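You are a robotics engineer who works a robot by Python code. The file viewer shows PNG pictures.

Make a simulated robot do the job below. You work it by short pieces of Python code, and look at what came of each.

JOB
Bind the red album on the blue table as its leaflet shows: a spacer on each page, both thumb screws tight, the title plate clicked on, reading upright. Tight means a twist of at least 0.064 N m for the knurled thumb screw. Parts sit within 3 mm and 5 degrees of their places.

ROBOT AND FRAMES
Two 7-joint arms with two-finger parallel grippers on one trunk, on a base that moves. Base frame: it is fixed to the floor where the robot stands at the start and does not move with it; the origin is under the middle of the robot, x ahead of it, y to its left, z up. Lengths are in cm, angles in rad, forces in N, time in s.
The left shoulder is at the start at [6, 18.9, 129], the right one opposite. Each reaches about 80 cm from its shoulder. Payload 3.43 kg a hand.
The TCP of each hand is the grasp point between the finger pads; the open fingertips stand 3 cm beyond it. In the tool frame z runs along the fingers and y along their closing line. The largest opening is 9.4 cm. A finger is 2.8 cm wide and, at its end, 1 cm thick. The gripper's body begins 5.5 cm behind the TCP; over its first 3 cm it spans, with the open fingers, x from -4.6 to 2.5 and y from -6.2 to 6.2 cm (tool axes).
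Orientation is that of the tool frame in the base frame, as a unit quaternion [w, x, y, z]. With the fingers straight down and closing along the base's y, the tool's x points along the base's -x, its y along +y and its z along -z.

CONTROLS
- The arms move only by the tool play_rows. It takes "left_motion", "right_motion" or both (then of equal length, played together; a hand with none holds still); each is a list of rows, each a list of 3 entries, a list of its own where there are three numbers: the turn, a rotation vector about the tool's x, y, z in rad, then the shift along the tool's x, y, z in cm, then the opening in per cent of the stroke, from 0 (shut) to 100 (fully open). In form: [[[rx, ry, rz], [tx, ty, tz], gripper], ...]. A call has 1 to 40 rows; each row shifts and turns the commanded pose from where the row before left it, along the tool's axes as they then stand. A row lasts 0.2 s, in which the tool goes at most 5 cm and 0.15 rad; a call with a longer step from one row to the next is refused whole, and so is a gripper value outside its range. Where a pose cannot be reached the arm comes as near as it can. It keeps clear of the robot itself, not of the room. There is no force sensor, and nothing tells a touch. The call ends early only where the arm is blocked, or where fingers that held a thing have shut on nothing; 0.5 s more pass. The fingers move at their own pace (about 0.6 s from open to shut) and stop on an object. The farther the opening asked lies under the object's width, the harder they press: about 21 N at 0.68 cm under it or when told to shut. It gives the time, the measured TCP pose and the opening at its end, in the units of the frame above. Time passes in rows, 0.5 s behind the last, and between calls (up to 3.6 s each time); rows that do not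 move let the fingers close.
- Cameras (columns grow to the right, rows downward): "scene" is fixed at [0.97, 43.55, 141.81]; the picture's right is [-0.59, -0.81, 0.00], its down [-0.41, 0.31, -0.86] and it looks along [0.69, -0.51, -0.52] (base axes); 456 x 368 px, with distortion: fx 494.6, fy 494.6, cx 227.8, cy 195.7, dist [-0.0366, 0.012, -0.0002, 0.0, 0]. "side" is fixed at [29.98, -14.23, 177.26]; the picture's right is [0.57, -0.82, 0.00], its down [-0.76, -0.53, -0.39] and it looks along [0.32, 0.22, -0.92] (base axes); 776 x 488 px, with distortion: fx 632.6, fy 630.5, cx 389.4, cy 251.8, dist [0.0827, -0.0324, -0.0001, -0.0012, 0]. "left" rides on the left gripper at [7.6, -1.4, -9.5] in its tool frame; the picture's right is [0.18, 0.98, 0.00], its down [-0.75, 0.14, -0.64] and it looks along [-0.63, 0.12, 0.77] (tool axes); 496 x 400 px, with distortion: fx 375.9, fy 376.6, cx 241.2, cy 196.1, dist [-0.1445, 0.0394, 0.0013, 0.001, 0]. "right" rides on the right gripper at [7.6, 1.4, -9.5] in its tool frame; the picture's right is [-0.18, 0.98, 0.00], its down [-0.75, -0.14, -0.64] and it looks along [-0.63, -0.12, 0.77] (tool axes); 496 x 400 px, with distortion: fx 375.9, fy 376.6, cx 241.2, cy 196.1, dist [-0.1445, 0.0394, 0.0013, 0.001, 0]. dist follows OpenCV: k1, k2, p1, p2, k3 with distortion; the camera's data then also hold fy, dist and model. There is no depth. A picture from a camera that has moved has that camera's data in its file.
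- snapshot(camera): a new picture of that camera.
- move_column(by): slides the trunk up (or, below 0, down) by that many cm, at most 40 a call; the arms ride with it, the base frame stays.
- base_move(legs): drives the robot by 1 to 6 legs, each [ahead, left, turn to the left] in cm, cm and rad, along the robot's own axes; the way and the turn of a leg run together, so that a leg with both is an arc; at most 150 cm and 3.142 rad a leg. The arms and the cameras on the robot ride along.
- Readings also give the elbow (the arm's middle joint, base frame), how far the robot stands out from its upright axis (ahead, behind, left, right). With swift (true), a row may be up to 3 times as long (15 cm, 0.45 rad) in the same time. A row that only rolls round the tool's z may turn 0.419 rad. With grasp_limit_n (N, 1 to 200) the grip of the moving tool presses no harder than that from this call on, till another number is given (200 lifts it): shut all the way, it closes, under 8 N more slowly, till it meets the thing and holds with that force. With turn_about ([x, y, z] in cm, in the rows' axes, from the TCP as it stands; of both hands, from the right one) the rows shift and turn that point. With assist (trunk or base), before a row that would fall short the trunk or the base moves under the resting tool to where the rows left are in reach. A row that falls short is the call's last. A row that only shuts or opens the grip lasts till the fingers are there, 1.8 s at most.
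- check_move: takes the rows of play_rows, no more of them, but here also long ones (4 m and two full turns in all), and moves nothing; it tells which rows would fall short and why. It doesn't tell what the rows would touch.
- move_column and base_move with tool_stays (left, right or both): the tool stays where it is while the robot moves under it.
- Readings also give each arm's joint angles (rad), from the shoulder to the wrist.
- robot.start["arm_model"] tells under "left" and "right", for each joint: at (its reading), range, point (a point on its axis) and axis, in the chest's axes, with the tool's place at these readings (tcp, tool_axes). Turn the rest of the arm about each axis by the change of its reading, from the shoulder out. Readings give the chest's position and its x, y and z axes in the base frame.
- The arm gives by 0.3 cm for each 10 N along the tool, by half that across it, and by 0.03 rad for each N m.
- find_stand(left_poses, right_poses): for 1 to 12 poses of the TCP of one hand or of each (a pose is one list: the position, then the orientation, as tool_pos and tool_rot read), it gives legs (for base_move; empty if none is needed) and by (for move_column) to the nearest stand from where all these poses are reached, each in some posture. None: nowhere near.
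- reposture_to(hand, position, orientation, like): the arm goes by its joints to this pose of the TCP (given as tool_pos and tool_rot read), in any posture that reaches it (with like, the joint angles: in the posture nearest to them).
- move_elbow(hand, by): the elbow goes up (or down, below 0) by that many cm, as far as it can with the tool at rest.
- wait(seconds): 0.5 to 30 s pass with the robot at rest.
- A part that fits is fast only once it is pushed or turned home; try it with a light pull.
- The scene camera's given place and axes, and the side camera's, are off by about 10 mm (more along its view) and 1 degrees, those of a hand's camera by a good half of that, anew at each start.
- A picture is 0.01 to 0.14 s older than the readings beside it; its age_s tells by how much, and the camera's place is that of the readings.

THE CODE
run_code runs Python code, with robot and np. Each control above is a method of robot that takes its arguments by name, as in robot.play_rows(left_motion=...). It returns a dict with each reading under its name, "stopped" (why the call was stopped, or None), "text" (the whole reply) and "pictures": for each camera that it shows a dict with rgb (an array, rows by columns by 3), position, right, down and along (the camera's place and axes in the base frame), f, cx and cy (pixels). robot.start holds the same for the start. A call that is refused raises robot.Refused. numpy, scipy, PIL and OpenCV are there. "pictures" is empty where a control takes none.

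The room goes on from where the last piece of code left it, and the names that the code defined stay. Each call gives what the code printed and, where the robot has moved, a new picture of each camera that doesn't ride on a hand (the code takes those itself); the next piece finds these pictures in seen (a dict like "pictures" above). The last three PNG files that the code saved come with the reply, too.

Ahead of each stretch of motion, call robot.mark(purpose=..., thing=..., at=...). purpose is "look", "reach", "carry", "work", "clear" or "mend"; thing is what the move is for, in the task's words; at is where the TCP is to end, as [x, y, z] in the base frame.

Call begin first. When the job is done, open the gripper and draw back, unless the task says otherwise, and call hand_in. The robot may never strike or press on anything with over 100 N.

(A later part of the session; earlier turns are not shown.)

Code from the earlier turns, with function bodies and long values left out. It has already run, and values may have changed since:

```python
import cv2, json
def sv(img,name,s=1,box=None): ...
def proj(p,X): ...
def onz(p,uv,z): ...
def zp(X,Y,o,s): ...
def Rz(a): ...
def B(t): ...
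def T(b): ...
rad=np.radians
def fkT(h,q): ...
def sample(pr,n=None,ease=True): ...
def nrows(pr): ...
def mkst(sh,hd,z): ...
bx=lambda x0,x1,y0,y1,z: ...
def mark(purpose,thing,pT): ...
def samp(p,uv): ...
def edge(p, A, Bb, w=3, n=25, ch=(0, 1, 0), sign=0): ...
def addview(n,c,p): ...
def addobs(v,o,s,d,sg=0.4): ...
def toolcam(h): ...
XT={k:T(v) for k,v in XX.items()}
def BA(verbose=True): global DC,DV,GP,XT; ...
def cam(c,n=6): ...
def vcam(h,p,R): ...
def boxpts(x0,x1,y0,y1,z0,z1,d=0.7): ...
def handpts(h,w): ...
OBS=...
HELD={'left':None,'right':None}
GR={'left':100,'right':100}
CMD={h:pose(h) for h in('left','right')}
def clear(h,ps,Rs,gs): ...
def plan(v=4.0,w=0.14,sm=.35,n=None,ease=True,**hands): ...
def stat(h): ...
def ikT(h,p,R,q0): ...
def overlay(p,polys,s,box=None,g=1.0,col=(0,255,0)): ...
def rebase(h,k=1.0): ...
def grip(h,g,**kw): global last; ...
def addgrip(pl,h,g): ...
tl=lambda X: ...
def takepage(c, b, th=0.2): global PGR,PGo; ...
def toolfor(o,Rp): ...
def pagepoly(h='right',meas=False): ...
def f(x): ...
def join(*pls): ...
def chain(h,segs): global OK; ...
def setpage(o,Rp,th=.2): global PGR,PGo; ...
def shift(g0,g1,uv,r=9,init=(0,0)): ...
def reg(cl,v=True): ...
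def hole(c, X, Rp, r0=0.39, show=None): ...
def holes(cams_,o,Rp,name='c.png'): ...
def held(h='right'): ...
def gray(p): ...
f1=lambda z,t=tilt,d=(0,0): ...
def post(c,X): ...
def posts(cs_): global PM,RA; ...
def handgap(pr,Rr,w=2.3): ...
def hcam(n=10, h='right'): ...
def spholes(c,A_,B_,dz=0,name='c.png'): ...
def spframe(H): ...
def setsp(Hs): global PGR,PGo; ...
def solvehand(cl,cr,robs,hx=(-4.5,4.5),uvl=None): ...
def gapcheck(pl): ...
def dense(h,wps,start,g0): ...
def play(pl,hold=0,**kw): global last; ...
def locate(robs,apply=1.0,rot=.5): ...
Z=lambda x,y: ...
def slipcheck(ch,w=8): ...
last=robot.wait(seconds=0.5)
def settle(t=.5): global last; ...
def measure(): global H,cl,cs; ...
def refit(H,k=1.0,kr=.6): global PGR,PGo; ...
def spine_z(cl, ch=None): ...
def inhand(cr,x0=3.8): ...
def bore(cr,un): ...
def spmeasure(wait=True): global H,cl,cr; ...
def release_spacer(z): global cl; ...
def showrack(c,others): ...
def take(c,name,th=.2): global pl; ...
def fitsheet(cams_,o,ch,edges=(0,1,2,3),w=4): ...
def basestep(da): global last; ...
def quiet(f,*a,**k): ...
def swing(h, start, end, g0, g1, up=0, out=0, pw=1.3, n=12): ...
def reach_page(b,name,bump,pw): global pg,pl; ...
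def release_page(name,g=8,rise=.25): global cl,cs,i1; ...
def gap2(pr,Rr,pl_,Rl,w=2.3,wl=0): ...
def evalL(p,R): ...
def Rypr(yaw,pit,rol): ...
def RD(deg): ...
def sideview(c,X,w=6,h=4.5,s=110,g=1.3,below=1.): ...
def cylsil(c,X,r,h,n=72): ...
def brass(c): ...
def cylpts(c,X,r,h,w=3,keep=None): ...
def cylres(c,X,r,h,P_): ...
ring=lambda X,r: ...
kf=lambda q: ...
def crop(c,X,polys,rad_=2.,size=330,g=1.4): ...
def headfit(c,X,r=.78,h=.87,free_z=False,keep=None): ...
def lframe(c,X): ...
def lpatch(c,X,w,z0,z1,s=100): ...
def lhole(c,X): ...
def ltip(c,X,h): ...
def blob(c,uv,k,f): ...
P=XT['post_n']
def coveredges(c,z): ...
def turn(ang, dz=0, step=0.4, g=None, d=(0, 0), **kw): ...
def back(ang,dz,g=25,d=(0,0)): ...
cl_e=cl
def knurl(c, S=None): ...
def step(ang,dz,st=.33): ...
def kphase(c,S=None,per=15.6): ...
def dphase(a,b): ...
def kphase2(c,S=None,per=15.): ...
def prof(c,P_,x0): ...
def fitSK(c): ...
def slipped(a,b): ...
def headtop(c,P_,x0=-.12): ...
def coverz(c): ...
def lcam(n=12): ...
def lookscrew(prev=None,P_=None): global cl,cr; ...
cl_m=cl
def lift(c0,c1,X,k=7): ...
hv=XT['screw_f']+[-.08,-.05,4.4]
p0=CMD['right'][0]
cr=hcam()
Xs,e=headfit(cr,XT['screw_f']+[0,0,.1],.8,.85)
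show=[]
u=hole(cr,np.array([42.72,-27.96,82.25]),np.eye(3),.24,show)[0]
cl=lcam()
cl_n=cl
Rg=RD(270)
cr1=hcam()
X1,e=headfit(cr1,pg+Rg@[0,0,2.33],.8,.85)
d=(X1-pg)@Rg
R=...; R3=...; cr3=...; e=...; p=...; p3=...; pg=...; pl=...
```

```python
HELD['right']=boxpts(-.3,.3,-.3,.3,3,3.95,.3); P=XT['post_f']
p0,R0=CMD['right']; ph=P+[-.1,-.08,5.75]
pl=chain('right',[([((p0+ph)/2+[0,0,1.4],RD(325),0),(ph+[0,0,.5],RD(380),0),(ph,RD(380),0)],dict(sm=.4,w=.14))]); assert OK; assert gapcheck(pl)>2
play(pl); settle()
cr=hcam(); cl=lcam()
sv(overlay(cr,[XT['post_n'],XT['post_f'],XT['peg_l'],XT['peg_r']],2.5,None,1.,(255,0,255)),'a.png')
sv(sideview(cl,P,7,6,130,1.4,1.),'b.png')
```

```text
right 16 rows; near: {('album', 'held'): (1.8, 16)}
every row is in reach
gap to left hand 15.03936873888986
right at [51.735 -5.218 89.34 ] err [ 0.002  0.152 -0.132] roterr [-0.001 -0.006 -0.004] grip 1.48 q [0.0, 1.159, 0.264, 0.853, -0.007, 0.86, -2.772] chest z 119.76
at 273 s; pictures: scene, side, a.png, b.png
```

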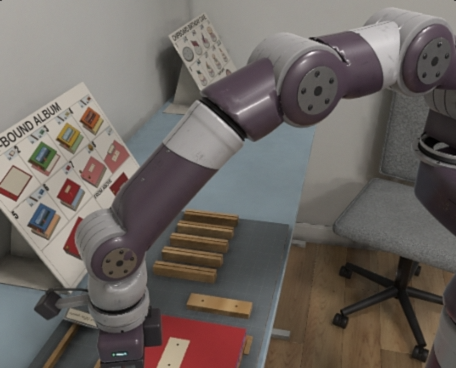

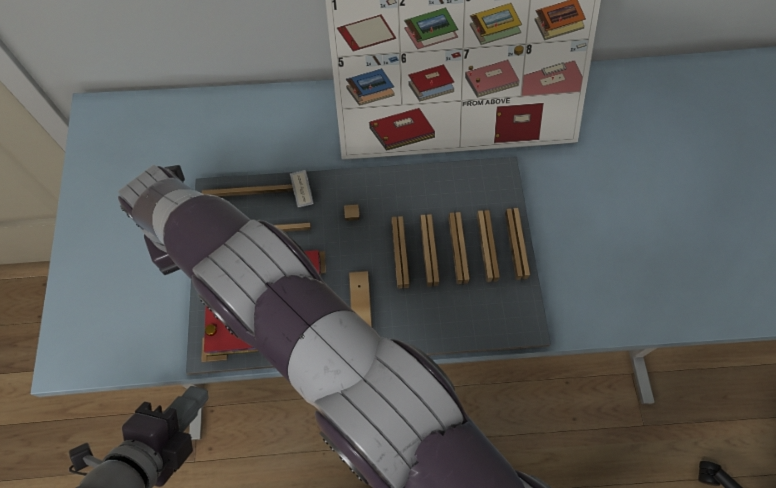

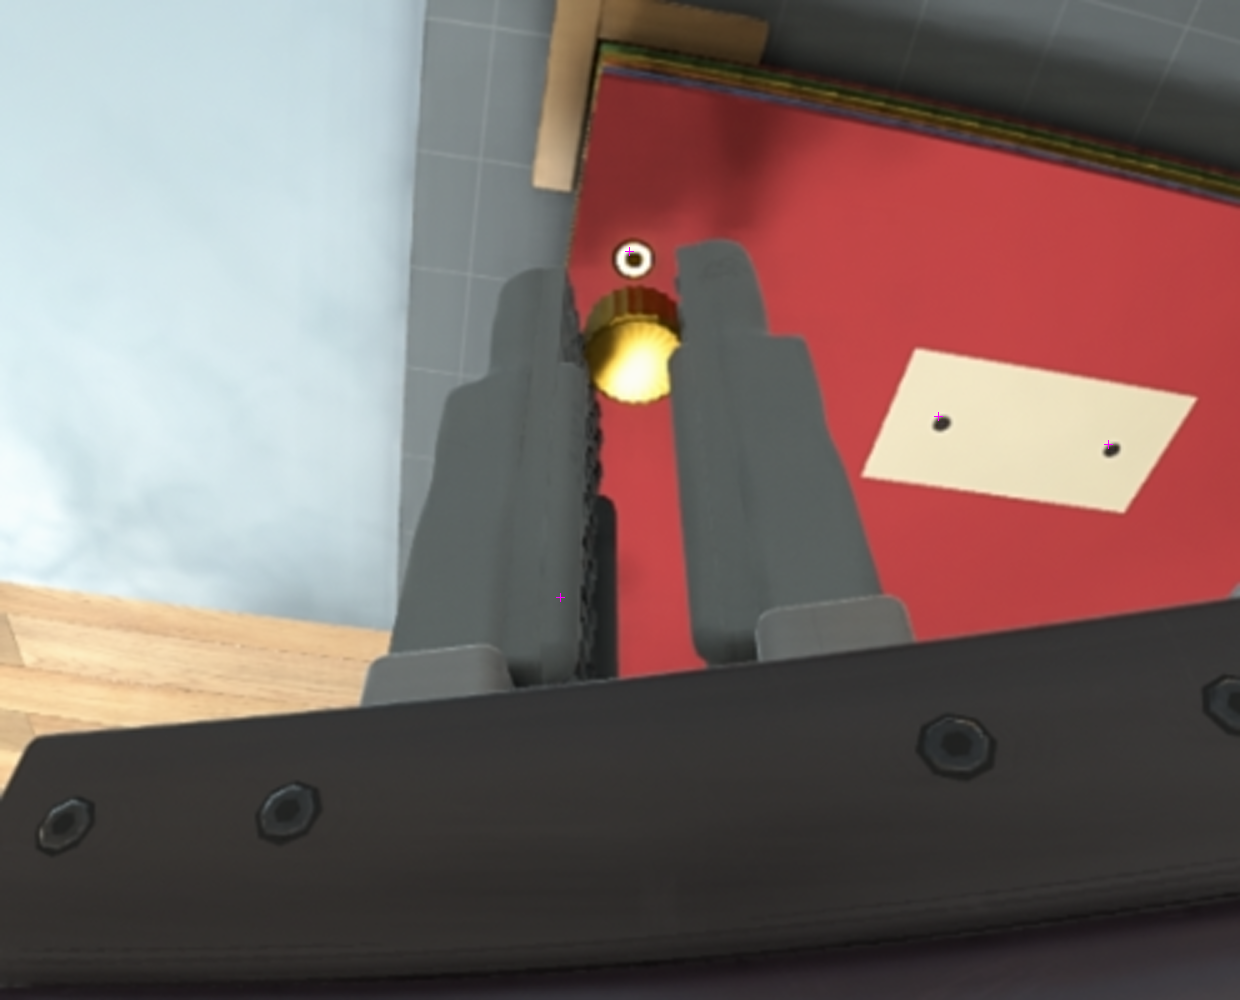

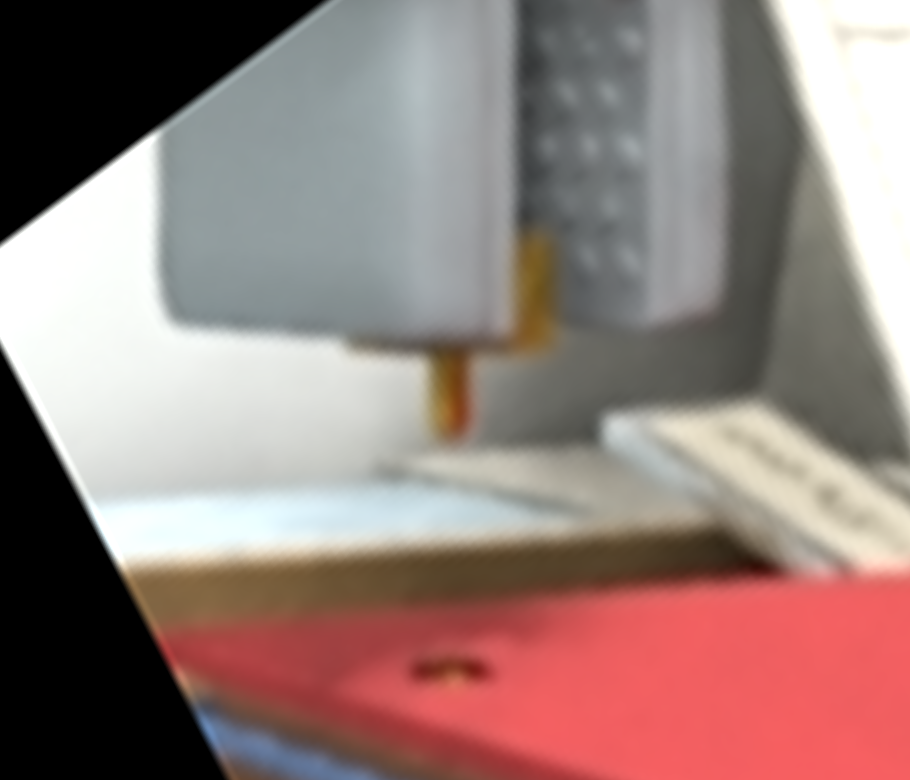

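```python
p,R=CMD['right']; ex=lframe(cl,P); lh=lhole(cl,P); lt=ltip(cl,P,1.65); print(lh,lt)
up=blob(cr,zp(633,258.5,(0,0),2.5),10,lambda I:I[...,1]); Pp=T(onz(cr,up,p[2]-5.66))
Xh,e=headfit(cr3,p3+R3@[0,0,2.30],.8,.85); S_t=(Xh-p3)@R3; d=Pp-(p+R@S_t); print(S_t,'move',d,'along ex',d@ex,'left says',lh[0]-lt[0])
d[2]=0; d=d+ex*.5*(lh[0]-lt[0]-d@ex); print(d); cr_hov2=cr
pl=chain('right',[([(p+d+[0,0,-1.55],R,0)],dict(n=3))]); assert OK; play(pl)
cl=lcam(); cr=hcam(); sv(sideview(cl,P,5,3,200,1.6,.8),'b.png')
for c in(cr_hov2,cr): print([T(onz(c,hole(c,XT[k]+[-.15,-.08,0],np.eye(3),.2)[0],83.72)) for k in('peg_l','peg_r')])
```

```text
(np.float64(-0.10282673138529198), np.float64(-0.05561487647344092)) (np.float64(-0.0331144331534794), np.float64(1.7200000000000113))
[ 0.014 -0.029  2.3  ] move [-0.001 -0.055 -3.36 ] along ex 0.04855701779153183 left says -0.06971229823181258
[ 0.028 -0.003  0.   ]
right 3 rows; near: {('album', 'held'): (0.25, 3), ('album', 'fing'): (1.2, 3)}
every row is in reach
right at [51.929 -5.235 88.03 ] err [0.167 0.139 0.108] roterr [-0.003 -0.006 -0.004] grip 1.48 q [0.002, 1.203, 0.258, 0.826, -0.005, 0.85, -2.775] chest z 119.76
[array([ 49.201, -12.307,  83.72 ]), array([ 49.209, -16.323,  83.72 ])]
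[array([ 49.259, -12.211,  83.72 ]), array([ 49.272, -16.183,  83.72 ])]
at 274 s; pictures: scene, side, b.png
```

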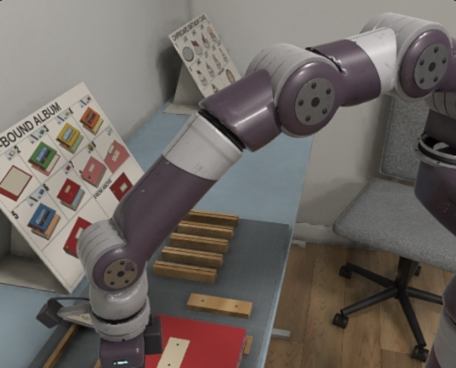

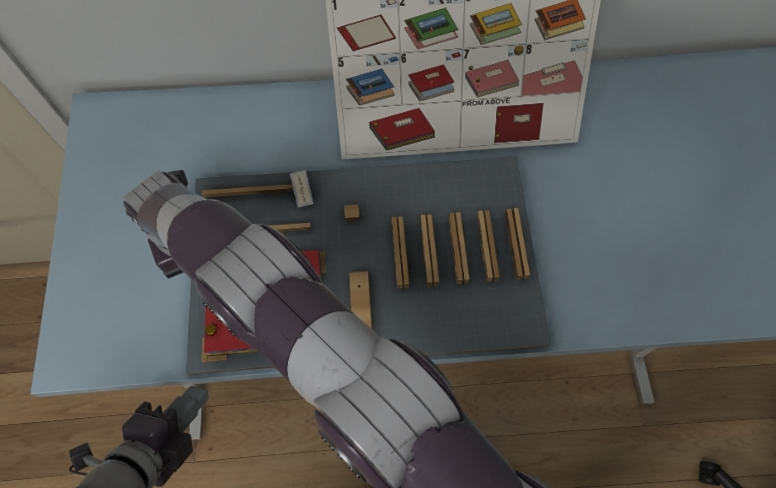

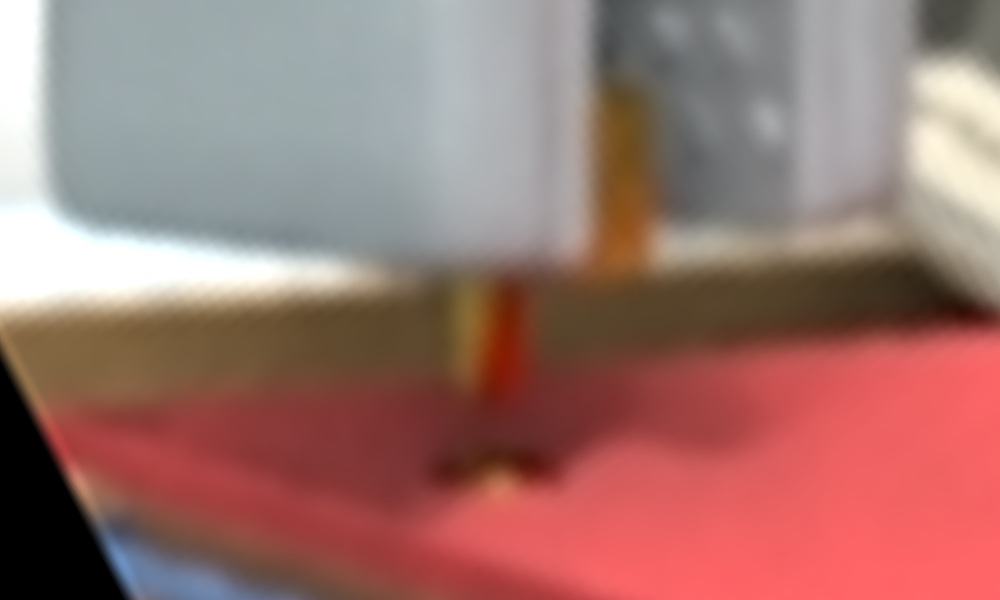

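```python
mark('work','thumb screw',CMD['right'][0]-[0,0,1]); print(robot.check_move(right_motion=turn(5.6,.95)['right'][0])['text'])
play(join(turn(.08,.1,.1,d=(-.04,-.02)),turn(.42,.58,.11))); lookscrew()
```

```text
every row is in reach
right at [51.908 -5.386 87.28 ] err [ 0.147 -0.012 -0.062] roterr [-0.005 -0.002 -0.083] grip 1.48 q [0.0, 1.222, 0.255, 0.812, -0.007, 0.85, -2.272] chest z 119.76
heading -4.064227395494565 cmd [51.761 -5.373 87.342]
at 276 s; pictures: scene, side, a.png
```

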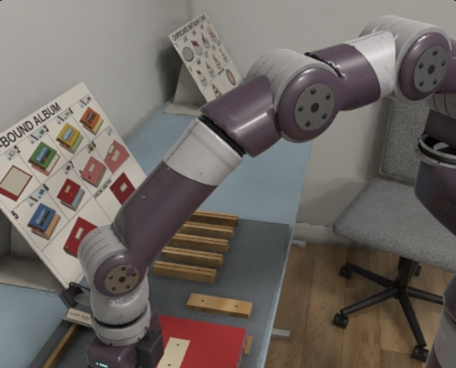

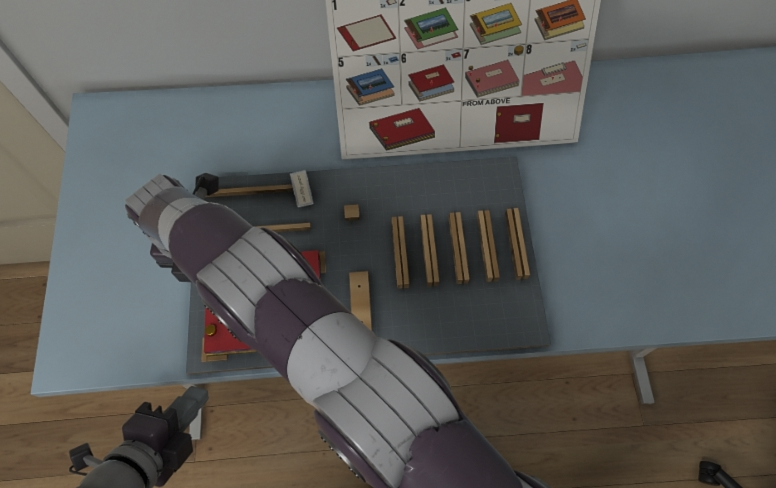

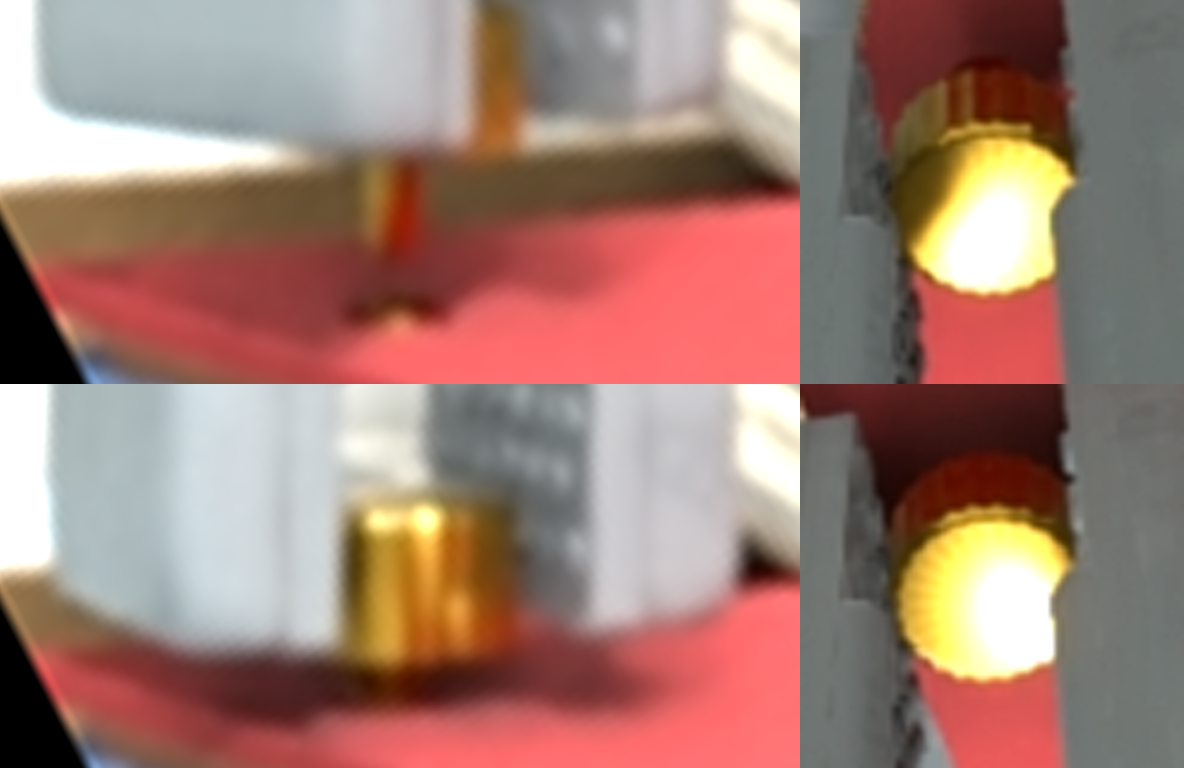

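```python
p,R=CMD['right']; CMD['right']=(p+[-.04,-.02,-.1],R@Rz(.08)); stat('right')
def seq(*fs):
    c0,g0=CMD['right'],GR['right']; pls=[]
    for f in fs:
        q=f(); rows,ps,Rs=q['right']; CMD['right']=(ps[-1],Rs[-1]); GR['right']=rows[-1][2]; pls.append(q)
    CMD['right'],GR['right']=c0,g0; return join(*pls)
SK=[0,-.02,2.3]; KN=[cr]
play(seq(lambda:turn(.6,.2,.2),lambda:turn(4.55,.06,.38))); lookscrew(); KN.append(cr); slipped(*KN[-2:])
pl=back(5.72,-.13); play(pl); lookscrew()
p,R=CMD['right']; Xh,e=headfit(cr,p+R@SK,.8,.85); print((Xh-p)@R,e)
```

```text
right at [51.908 -5.386 87.28 ] err [0.187 0.008 0.038] roterr [-0.005 -0.002 -0.003] grip 1.48 q [0.0, 1.222, 0.255, 0.812, -0.007, 0.85, -2.272] chest z 119.76
right at [51.877 -5.218 87.25 ] err [0.156 0.175 0.268] roterr [-0.006 -0.003  0.   ] grip 1.48 q [0.002, 1.234, 0.253, 0.796, -0.005, 0.86, 2.871] chest z 119.76
heading 56.278845751084916 cmd [51.721 -5.393 86.982]
knurl (6.5, 0.013, 14.9) (5.1, 0.019, 14.6) (3.1, 0.002) (2.8, 0.005) slip -1.4 -0.3
right at [51.919 -5.278 87.08 ] err [ 0.198  0.115 -0.032] roterr [-0.003 -0.004  0.003] grip 2.38 q [0.002, 1.227, 0.255, 0.81, -0.005, 0.846, -2.852] chest z 119.76
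heading 24.01070456591577 cmd [51.721 -5.393 87.112]
[-0.147 -0.069  2.3  ] 0.5192307143861967
at 283 s; pictures: scene, side, a.png
```

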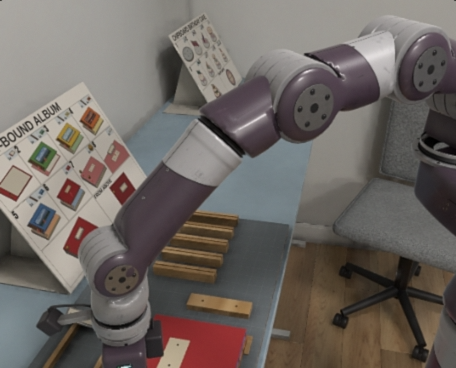

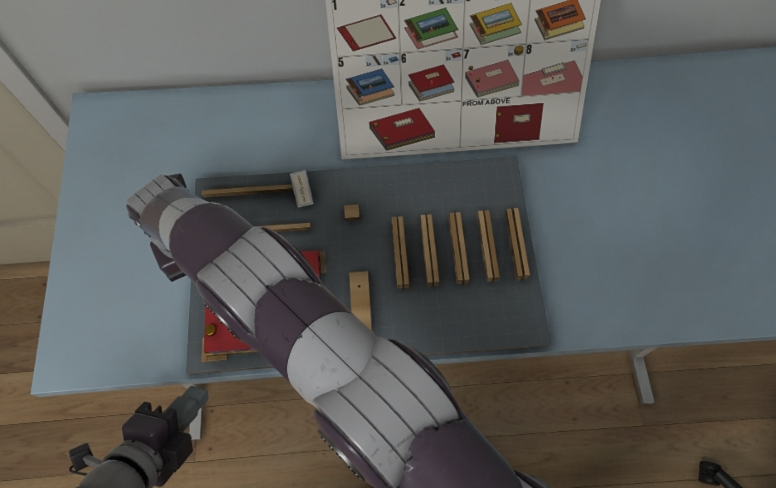

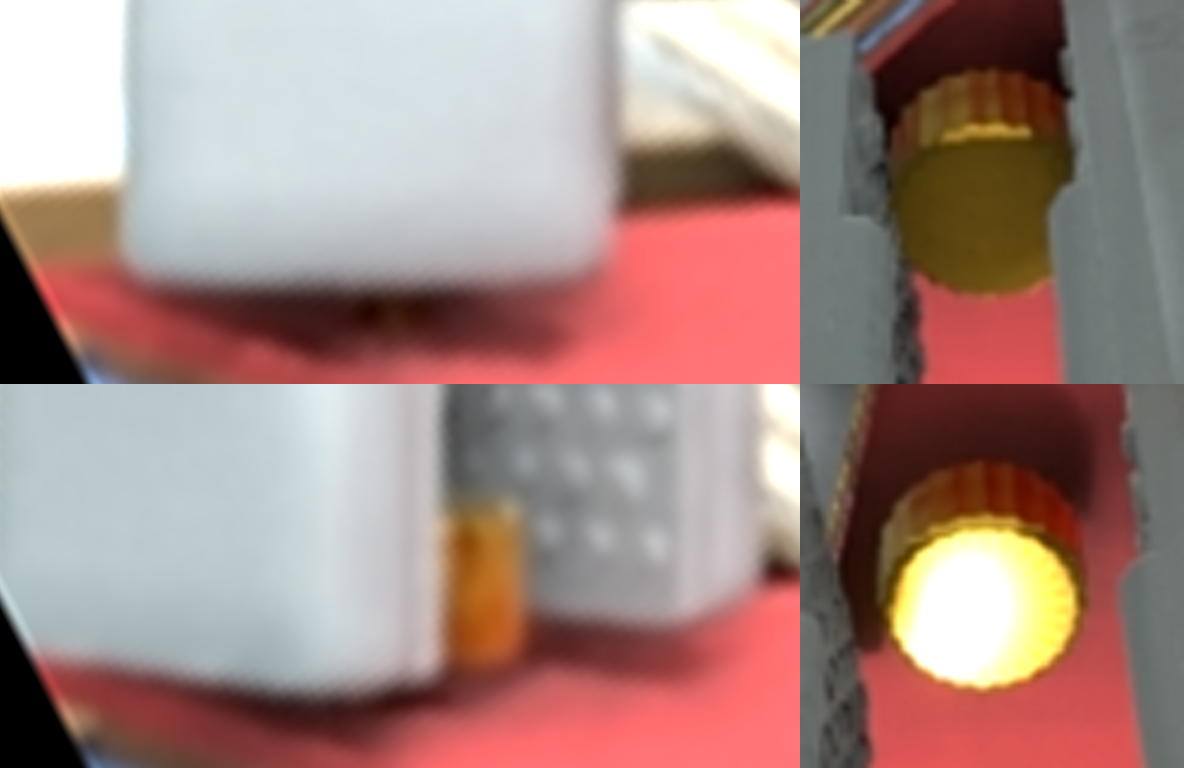

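```python
cl_p=cl
def withrings(c,P_,gap,w=4,s=200):
    im=sideview(c,P_,w,2.4,s,1.6,.7).copy(); ex=lframe(c,P_); C_=T(c['position']); nrm=np.cross(ex,[0,0,1.])
    for r,dz in((.365,0),(.8,gap+.03),(.8,gap+.85)):
        X=ring(np.array(P_)+OFF[tuple(P_)]+[0,0,dz],r); Y=C_+(X-C_)*(((P_-C_)@nrm)/((X-C_)@nrm))[:,None]
        q=np.c_[((Y-P_)@ex+w/2)*s,(1.7-(Y[:,2]-P_[2]))*s]; cv2.polylines(im,[np.round(q).astype(np.int32)],False,(0,255,255),1)
    return im
OFF={tuple(XT['post_n']):np.array([.06,.07,-.07]),tuple(P):np.array([.01,.02,-.155])}
sv(np.vstack([np.hstack([withrings(cl_n,P,.25),withrings(cl,P,.25)]),np.hstack([withrings(cl_e,XT['post_n'],.15),withrings(cl,XT['post_n'],0)])]),'a.png')
```

```text
at 283 s; pictures: a.png
```

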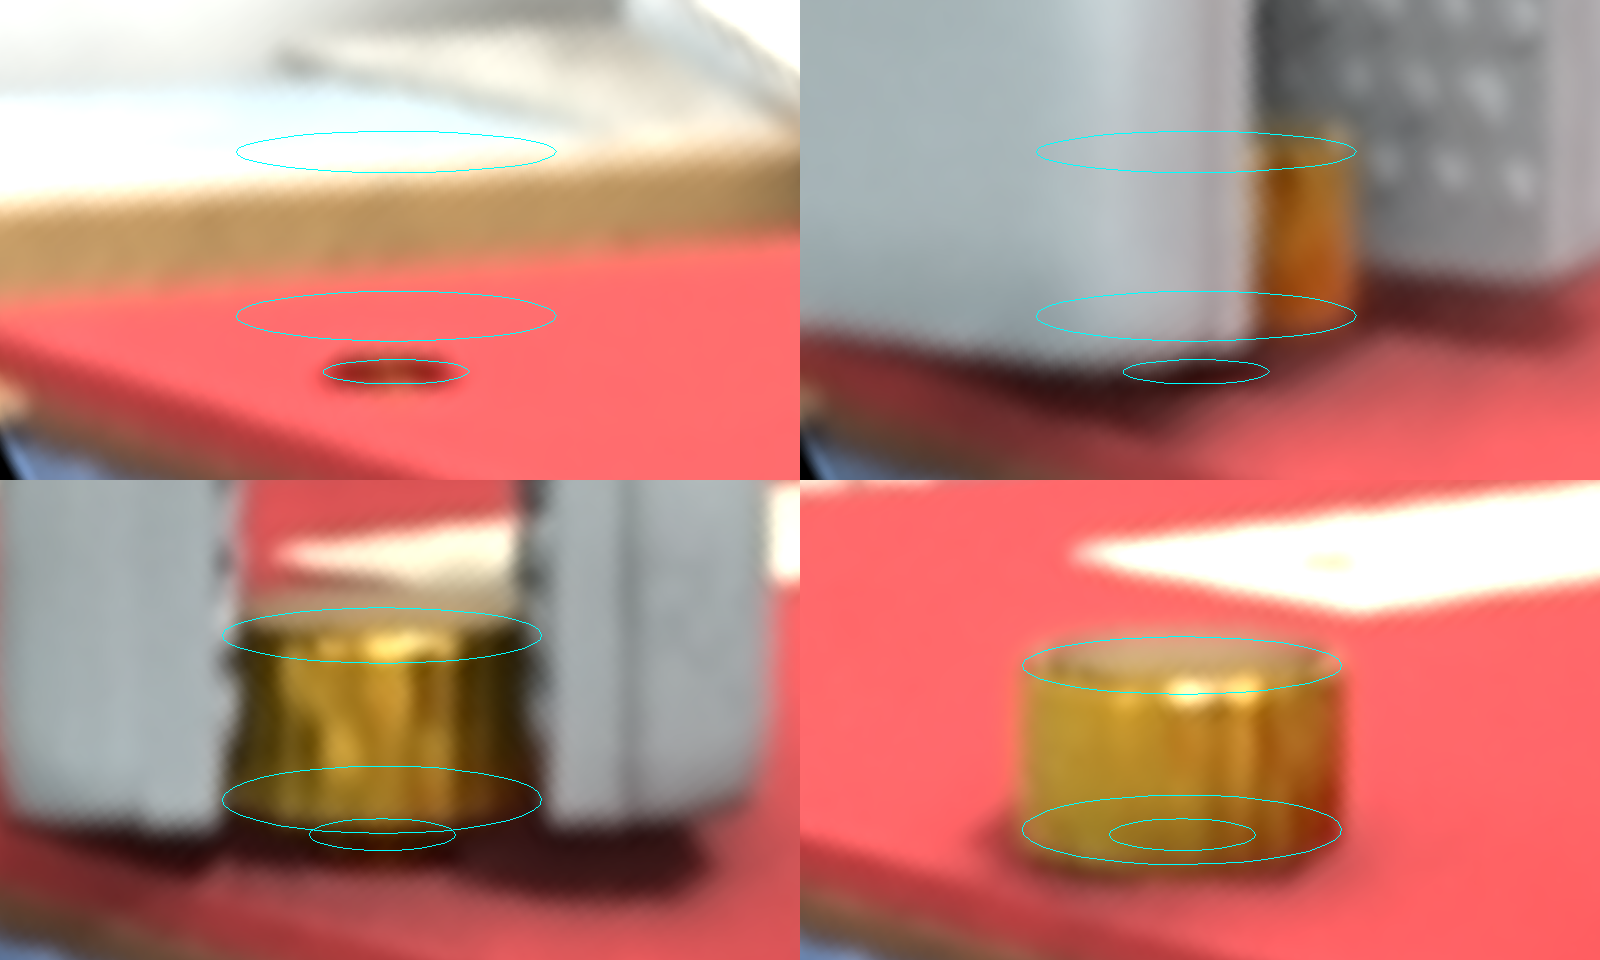

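```python
def stroke(dxy=(0,0),dz0=0,ang=5.72,feed=.09,rise=.05):
    global cr,KN,SK
    p,R=CMD['right']
    if np.abs(dxy).max()>.02 or dz0:
        q=quiet(chain,'right',[([(p+R@[dxy[0],dxy[1],-dz0],R,21)],dict(n=1))])[0]; play(addgrip(q,'right',0))
    else: grip('right',0)
    assert 1.35<last['right_grip_width']<1.6
    cr=hcam(); KN=[cr]; play(turn(ang,feed,.41)); cr=hcam(); KN.append(cr); s=slipped(*KN[-2:])
    sv(np.vstack([knurl(c,SK) for c in KN]),'c.png'); return s
def windback(ang=5.72,rise=.05,gap=.2):
    global cl_p,cl,cr
    play(back(ang,-rise)); cl=lcam(); cr=hcam(); p,R=CMD['right']; Xh,e=headfit(cr,p+R@SK,.8,.85); print('head',(Xh-p)@R,e)
    sv(np.hstack([withrings(cl_p,P,gap),withrings(cl,P,gap)]),'a.png'); cl_p=cl; return (Xh-p)@R
s=stroke((-.05,-.04),.13); print(s)
if not s: d=windback(gap=.22)
```

```text
right at [51.826 -5.202 87.29 ] err [0.167 0.175 0.048] roterr [-0.002 -0.002  0.001] grip 1.46 q [0.002, 1.22, 0.258, 0.817, -0.005, 0.845, -2.848] chest z 119.76
right at [51.794 -5.305 87.21 ] err [0.134 0.072 0.058] roterr [ 0.003 -0.004 -0.008] grip 1.46 q [0.003, 1.213, 0.267, 0.817, -0.002, 0.838, 2.876] chest z 119.76
knurl (1.8, 0.011, 15.0) (1.0, 0.017, 15.3) (1.0, 0.003) (-0.6, 0.003) slip -0.8 -1.6
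False
right at [51.778 -5.292 87.22 ] err [0.119 0.085 0.018] roterr [-0.006  0.001  0.001] grip 2.37 q [0.002, 1.227, 0.253, 0.812, -0.005, 0.85, -2.847] chest z 119.76
head [ 0.001 -0.014  2.3  ] 0.6519395121847822
at 291 s; pictures: scene, side, c.png, a.png
```

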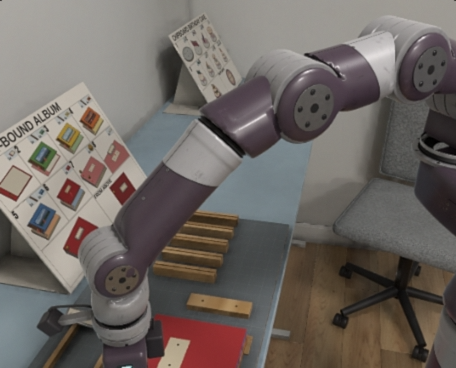

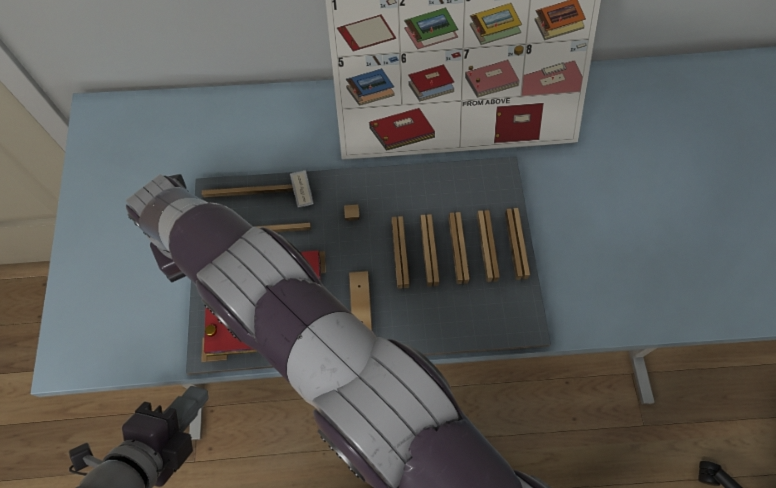

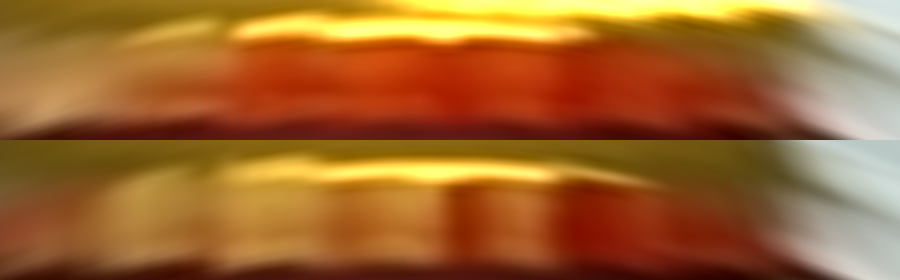

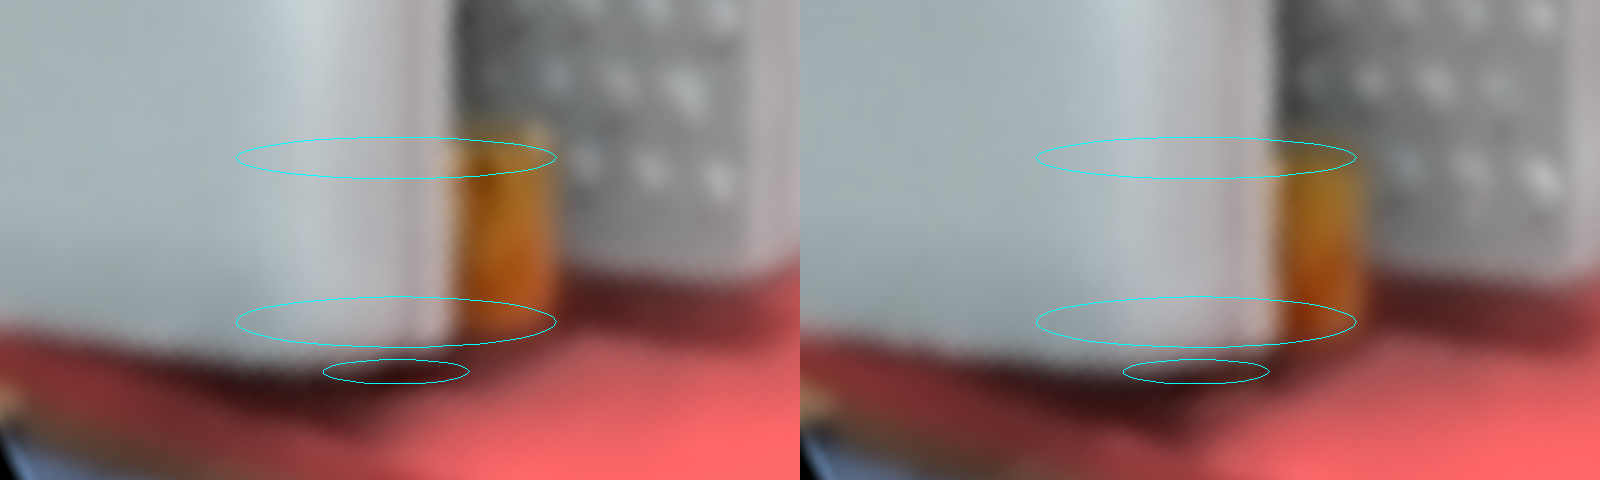

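```python
for gap in(.16,.09):
    SK[2]+=.06
    s=stroke()
    if s: break
    d=windback(rise=.08,gap=gap)
print(s)
```

```text
None
right at [51.785 -5.284 87.25 ] err [0.125 0.093 0.048] roterr [-0.001 -0.006  0.001] grip 1.47 q [0.0, 1.216, 0.26, 0.82, -0.007, 0.838, -2.847] chest z 119.76
right at [51.786 -5.299 87.17 ] err [0.127 0.079 0.058] roterr [ 0.     0.    -0.005] grip 1.46 q [0.002, 1.223, 0.26, 0.808, -0.003, 0.846, 2.876] chest z 119.76
knurl (-1.9, 0.014, 14.9) (-7.8, 0.008, 15.2) (-2.5, 0.003) (6.8, 0.005) slip -5.9 -5.7
True
at 294 s; pictures: scene, side, c.png
```

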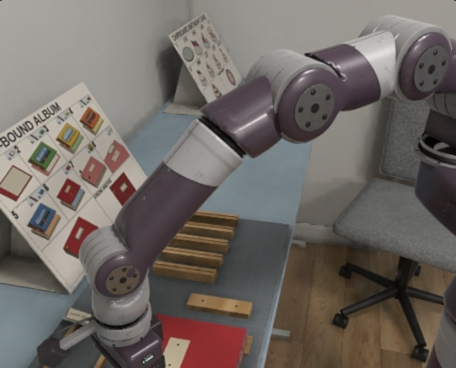

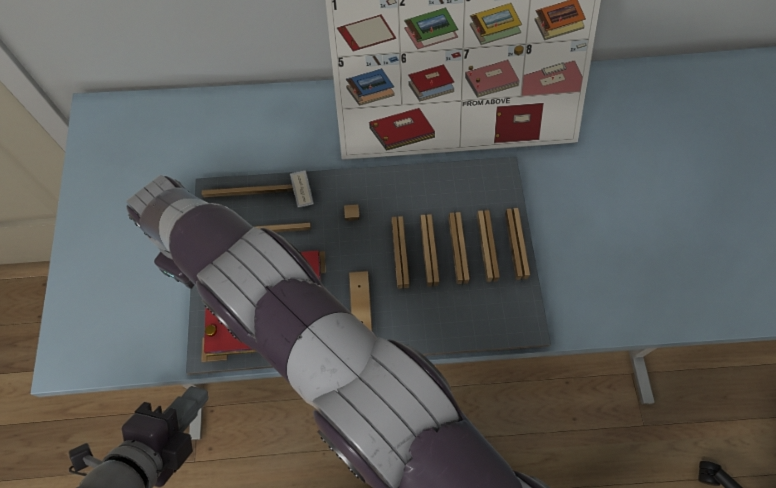

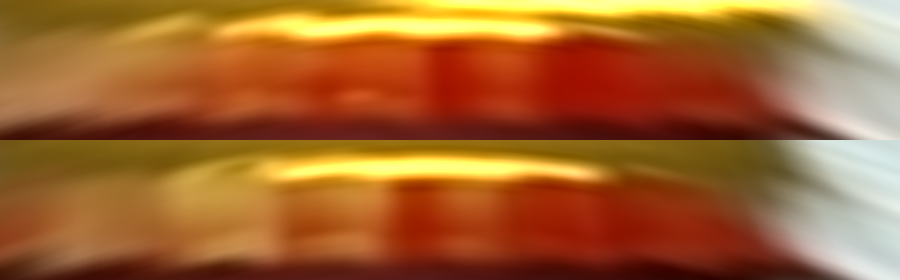

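```python
d=windback(rise=.08,gap=.16)
```

```text
right at [51.763 -5.28  87.17 ] err [ 0.103  0.098 -0.022] roterr [-0.004  0.003  0.001] grip 2.29 q [0.002, 1.229, 0.253, 0.81, -0.003, 0.852, -2.85] chest z 119.76
head [ 0.014 -0.001  2.36 ] 0.49968592313277327
at 298 s; pictures: scene, side, a.png
```

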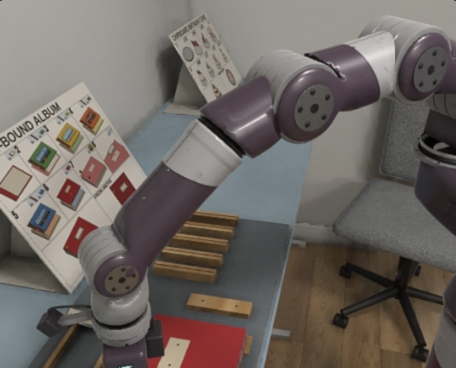

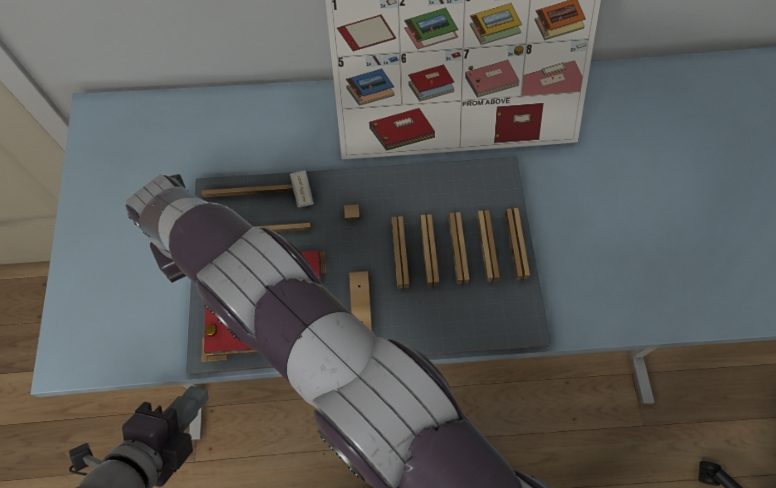

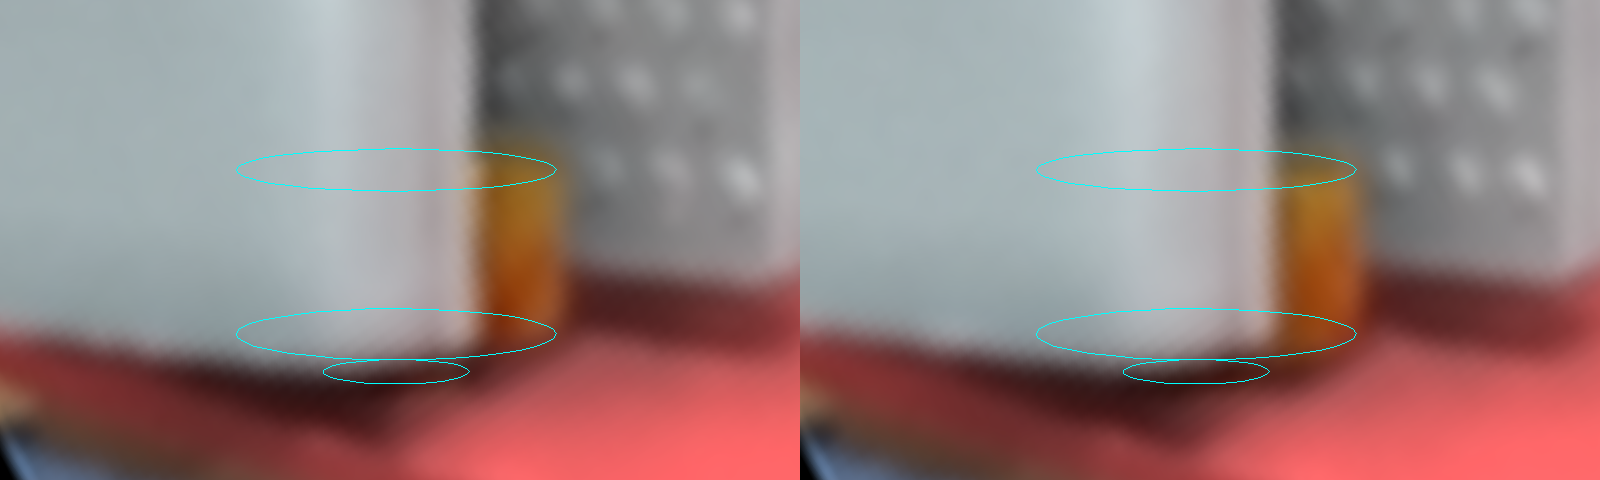

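```python
s=stroke(); SK[2]+=.05; d=windback(rise=.07,gap=.1)
```

```text
None
right at [51.78  -5.242 87.21 ] err [0.121 0.135 0.018] roterr [-0.001 -0.006  0.001] grip 1.46 q [0.0, 1.22, 0.258, 0.817, -0.007, 0.84, -2.847] chest z 119.76
right at [51.784 -5.348 86.96 ] err [ 0.124  0.029 -0.142] roterr [-0.002 -0.    -0.001] grip 1.46 q [0.002, 1.223, 0.262, 0.808, -0.003, 0.846, 2.873] chest z 119.76
knurl (6.4, 0.01, 14.9) (5.0, 0.017, 15.0) (5.0, 0.003) (5.1, 0.004) slip -1.4 0.1
right at [51.759 -5.315 87.15 ] err [ 0.1    0.062 -0.022] roterr [-0.006 -0.001  0.001] grip 2.32 q [0.002, 1.236, 0.25, 0.803, -0.007, 0.855, -2.847] chest z 119.76
head [-0.156 -0.05   2.41 ] 0.4016172842699177
at 306 s; pictures: scene, side, c.png, a.png
```

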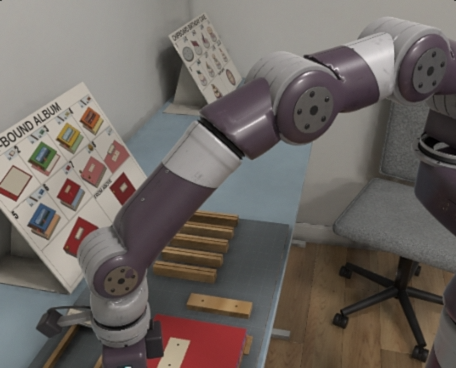

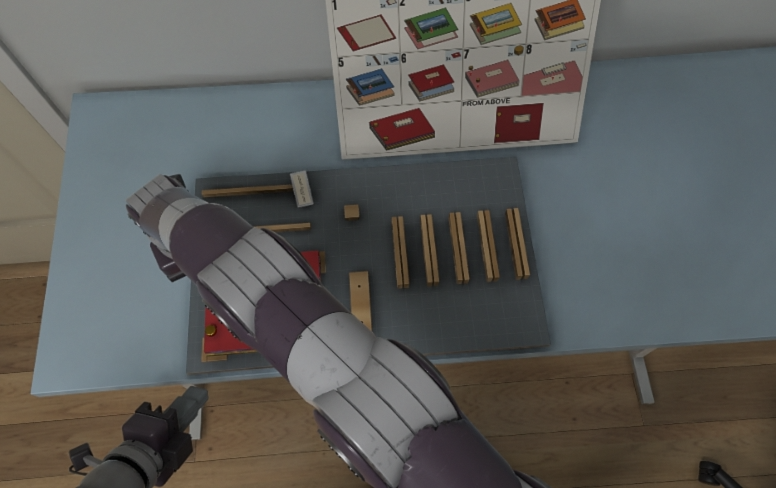

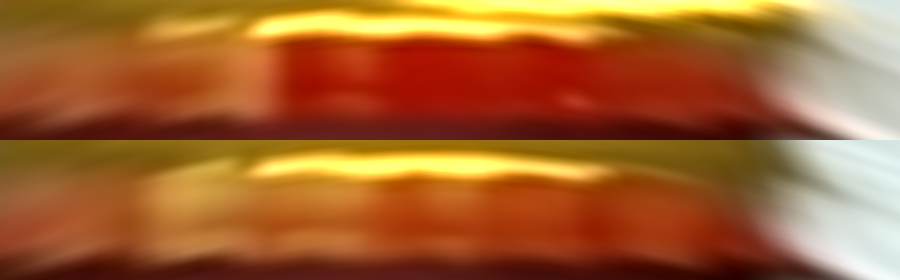

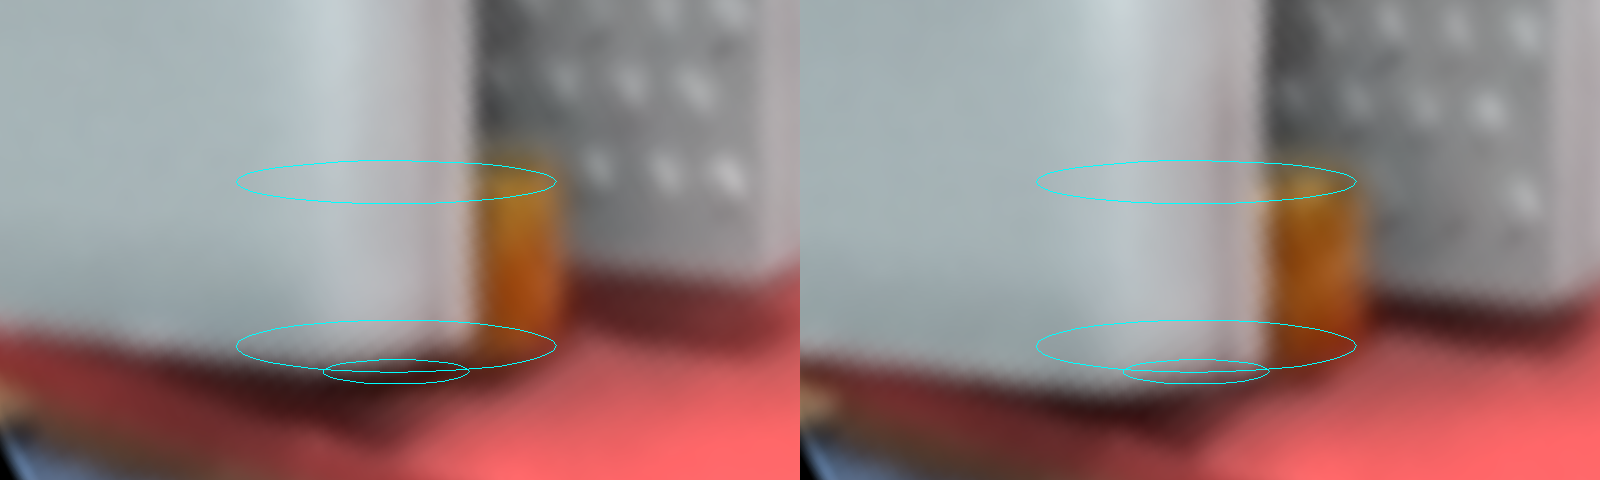

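```python
s=stroke((-.05,-.03),.12,feed=.07); SK[2]+=.05; d=windback(rise=.07,gap=.05)
```

```text
right at [51.868 -5.34  87.07 ] err [ 0.267  0.03  -0.222] roterr [-0.003 -0.006  0.001] grip 1.43 q [0.0, 1.222, 0.258, 0.817, -0.009, 0.841, -2.843] chest z 119.76
right at [51.708 -5.299 87.28 ] err [0.106 0.071 0.058] roterr [-0.005 -0.005 -0.003] grip 1.47 q [-0.002, 1.216, 0.265, 0.815, -0.009, 0.841, 2.878] chest z 119.76
knurl (3.5, 0.012, 14.6) (-5.0, 0.007, 17.9) (1.2, 0.002) (3.6, 0.002) slip 7.1 2.4
right at [51.613 -5.273 87.34 ] err [0.011 0.097 0.048] roterr [-0.001 -0.004 -0.002] grip 2.34 q [-0.002, 1.215, 0.26, 0.822, -0.007, 0.841, -2.841] chest z 119.76
head [0.147 0.034 2.46 ] 0.6281142326936546
at 314 s; pictures: scene, side, c.png, a.png
```

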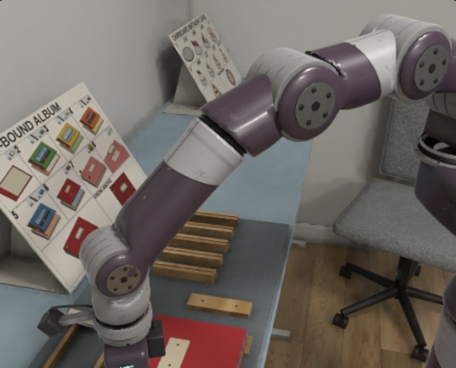

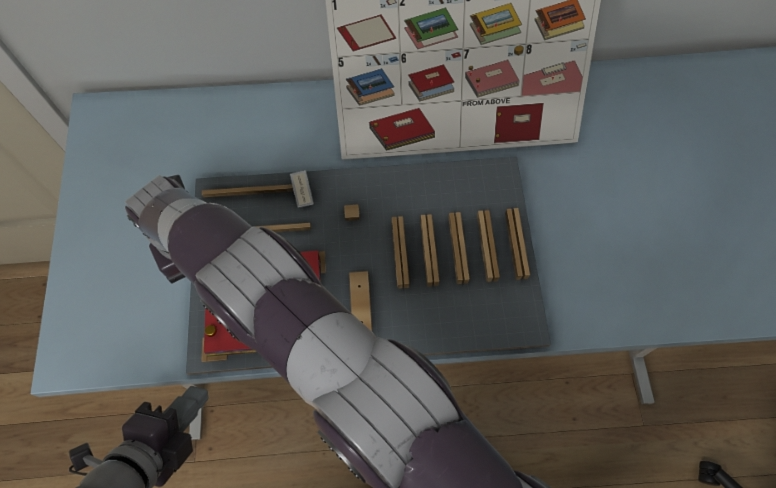

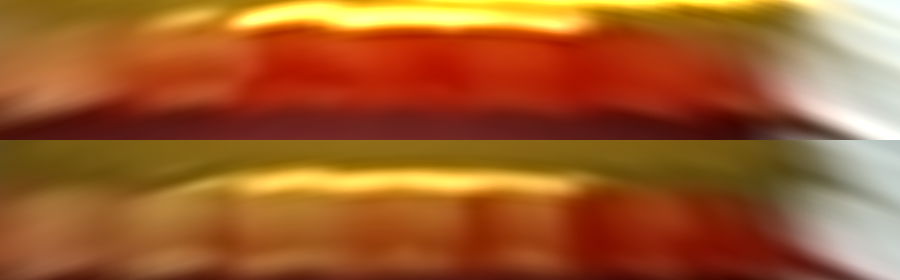

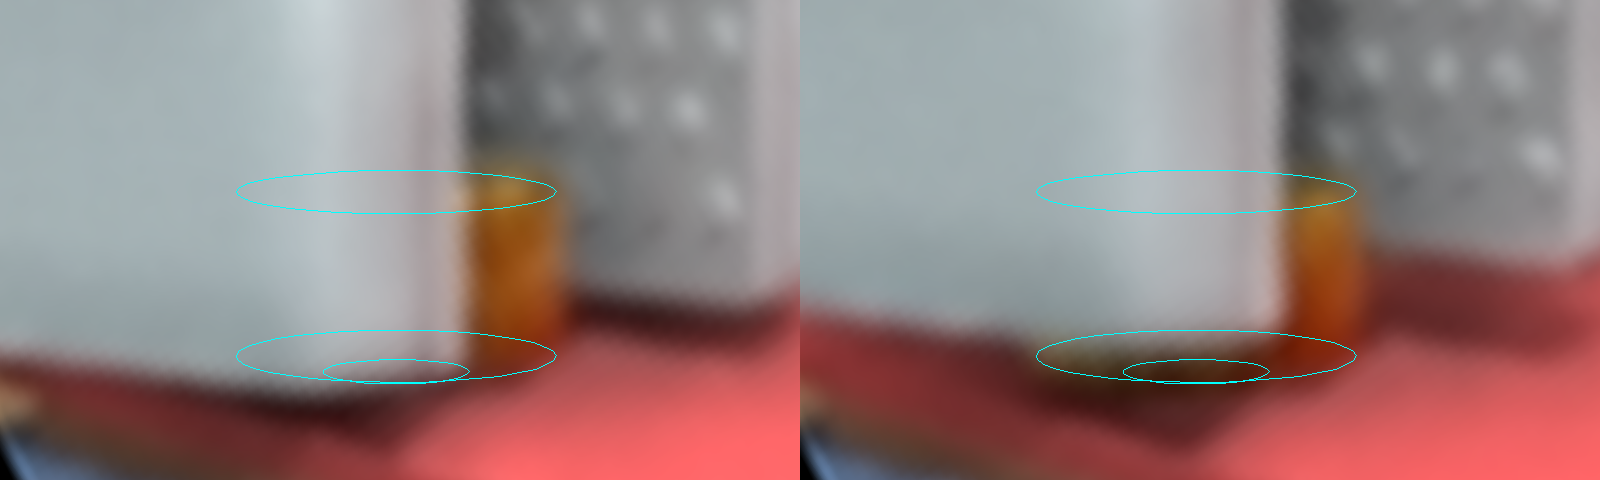

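```python
def autoS(c):
    global SK
    for i in range(3): SK[2]=float(np.clip(SK[2]-(fitSK(c)-.83)*1.3,2.0,2.9))
    return list(SK)
def slipped(a,b):
    Sa,Sb=autoS(a),autoS(b)
    p1,p2,q1,q2=kphase(a,Sa),kphase(b,Sb),kphase2(a,Sa),kphase2(b,Sb); d1=(p2[0]-p1[0]+7.8)%15.6-7.8; d2=(q2[0]-q1[0]+7.5)%15-7.5
    print('knurl',round(Sa[2],2),round(Sb[2],2),p1,p2,q1,q2,'slip',round(d1,1),round(d2,1)); return (abs(d1)>3) if min(p1[1],p2[1])>.008 else abs(d2)>3
def step(ang,dz,st=.33):
    play(turn(ang,dz,st)); lookscrew(); KN.append(cr); sv(np.vstack([knurl(c,autoS(c)) for c in KN[-5:]]),'b.png'); return slipped(*KN[-2:])
p,R=CMD['right']; q=quiet(chain,'right',[([(p+R@[.04,.03,.09],R,21)],dict(n=1))])[0]; play(addgrip(q,'right',0))
cr=hcam(); KN=[cr]
for a in(112.5,52.5,52.5,52.5,52.5):
    if step(rad(a),.016,.33): break
```

```text
right at [51.688 -5.386 87.31 ] err [ 0.038 -0.005  0.108] roterr [-0.003 -0.004 -0.002] grip 1.49 q [0.0, 1.222, 0.257, 0.815, -0.007, 0.846, -2.845] chest z 119.76
right at [51.83  -5.386 87.17 ] err [ 0.18  -0.005 -0.016] roterr [-0.004 -0.002 -0.004] grip 1.46 q [0.002, 1.227, 0.257, 0.81, -0.007, 0.846, -0.881] chest z 119.76
heading -88.48929543408424 cmd [51.65  -5.381 87.186]
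knurl 2.74 2.41 (-0.7, 0.01, 15.6) (-6.9, 0.015, 15.2) (0.2, 0.003) (5.2, 0.004) slip -6.2 5.0
at 316 s; pictures: scene, side, a.png, b.png
```

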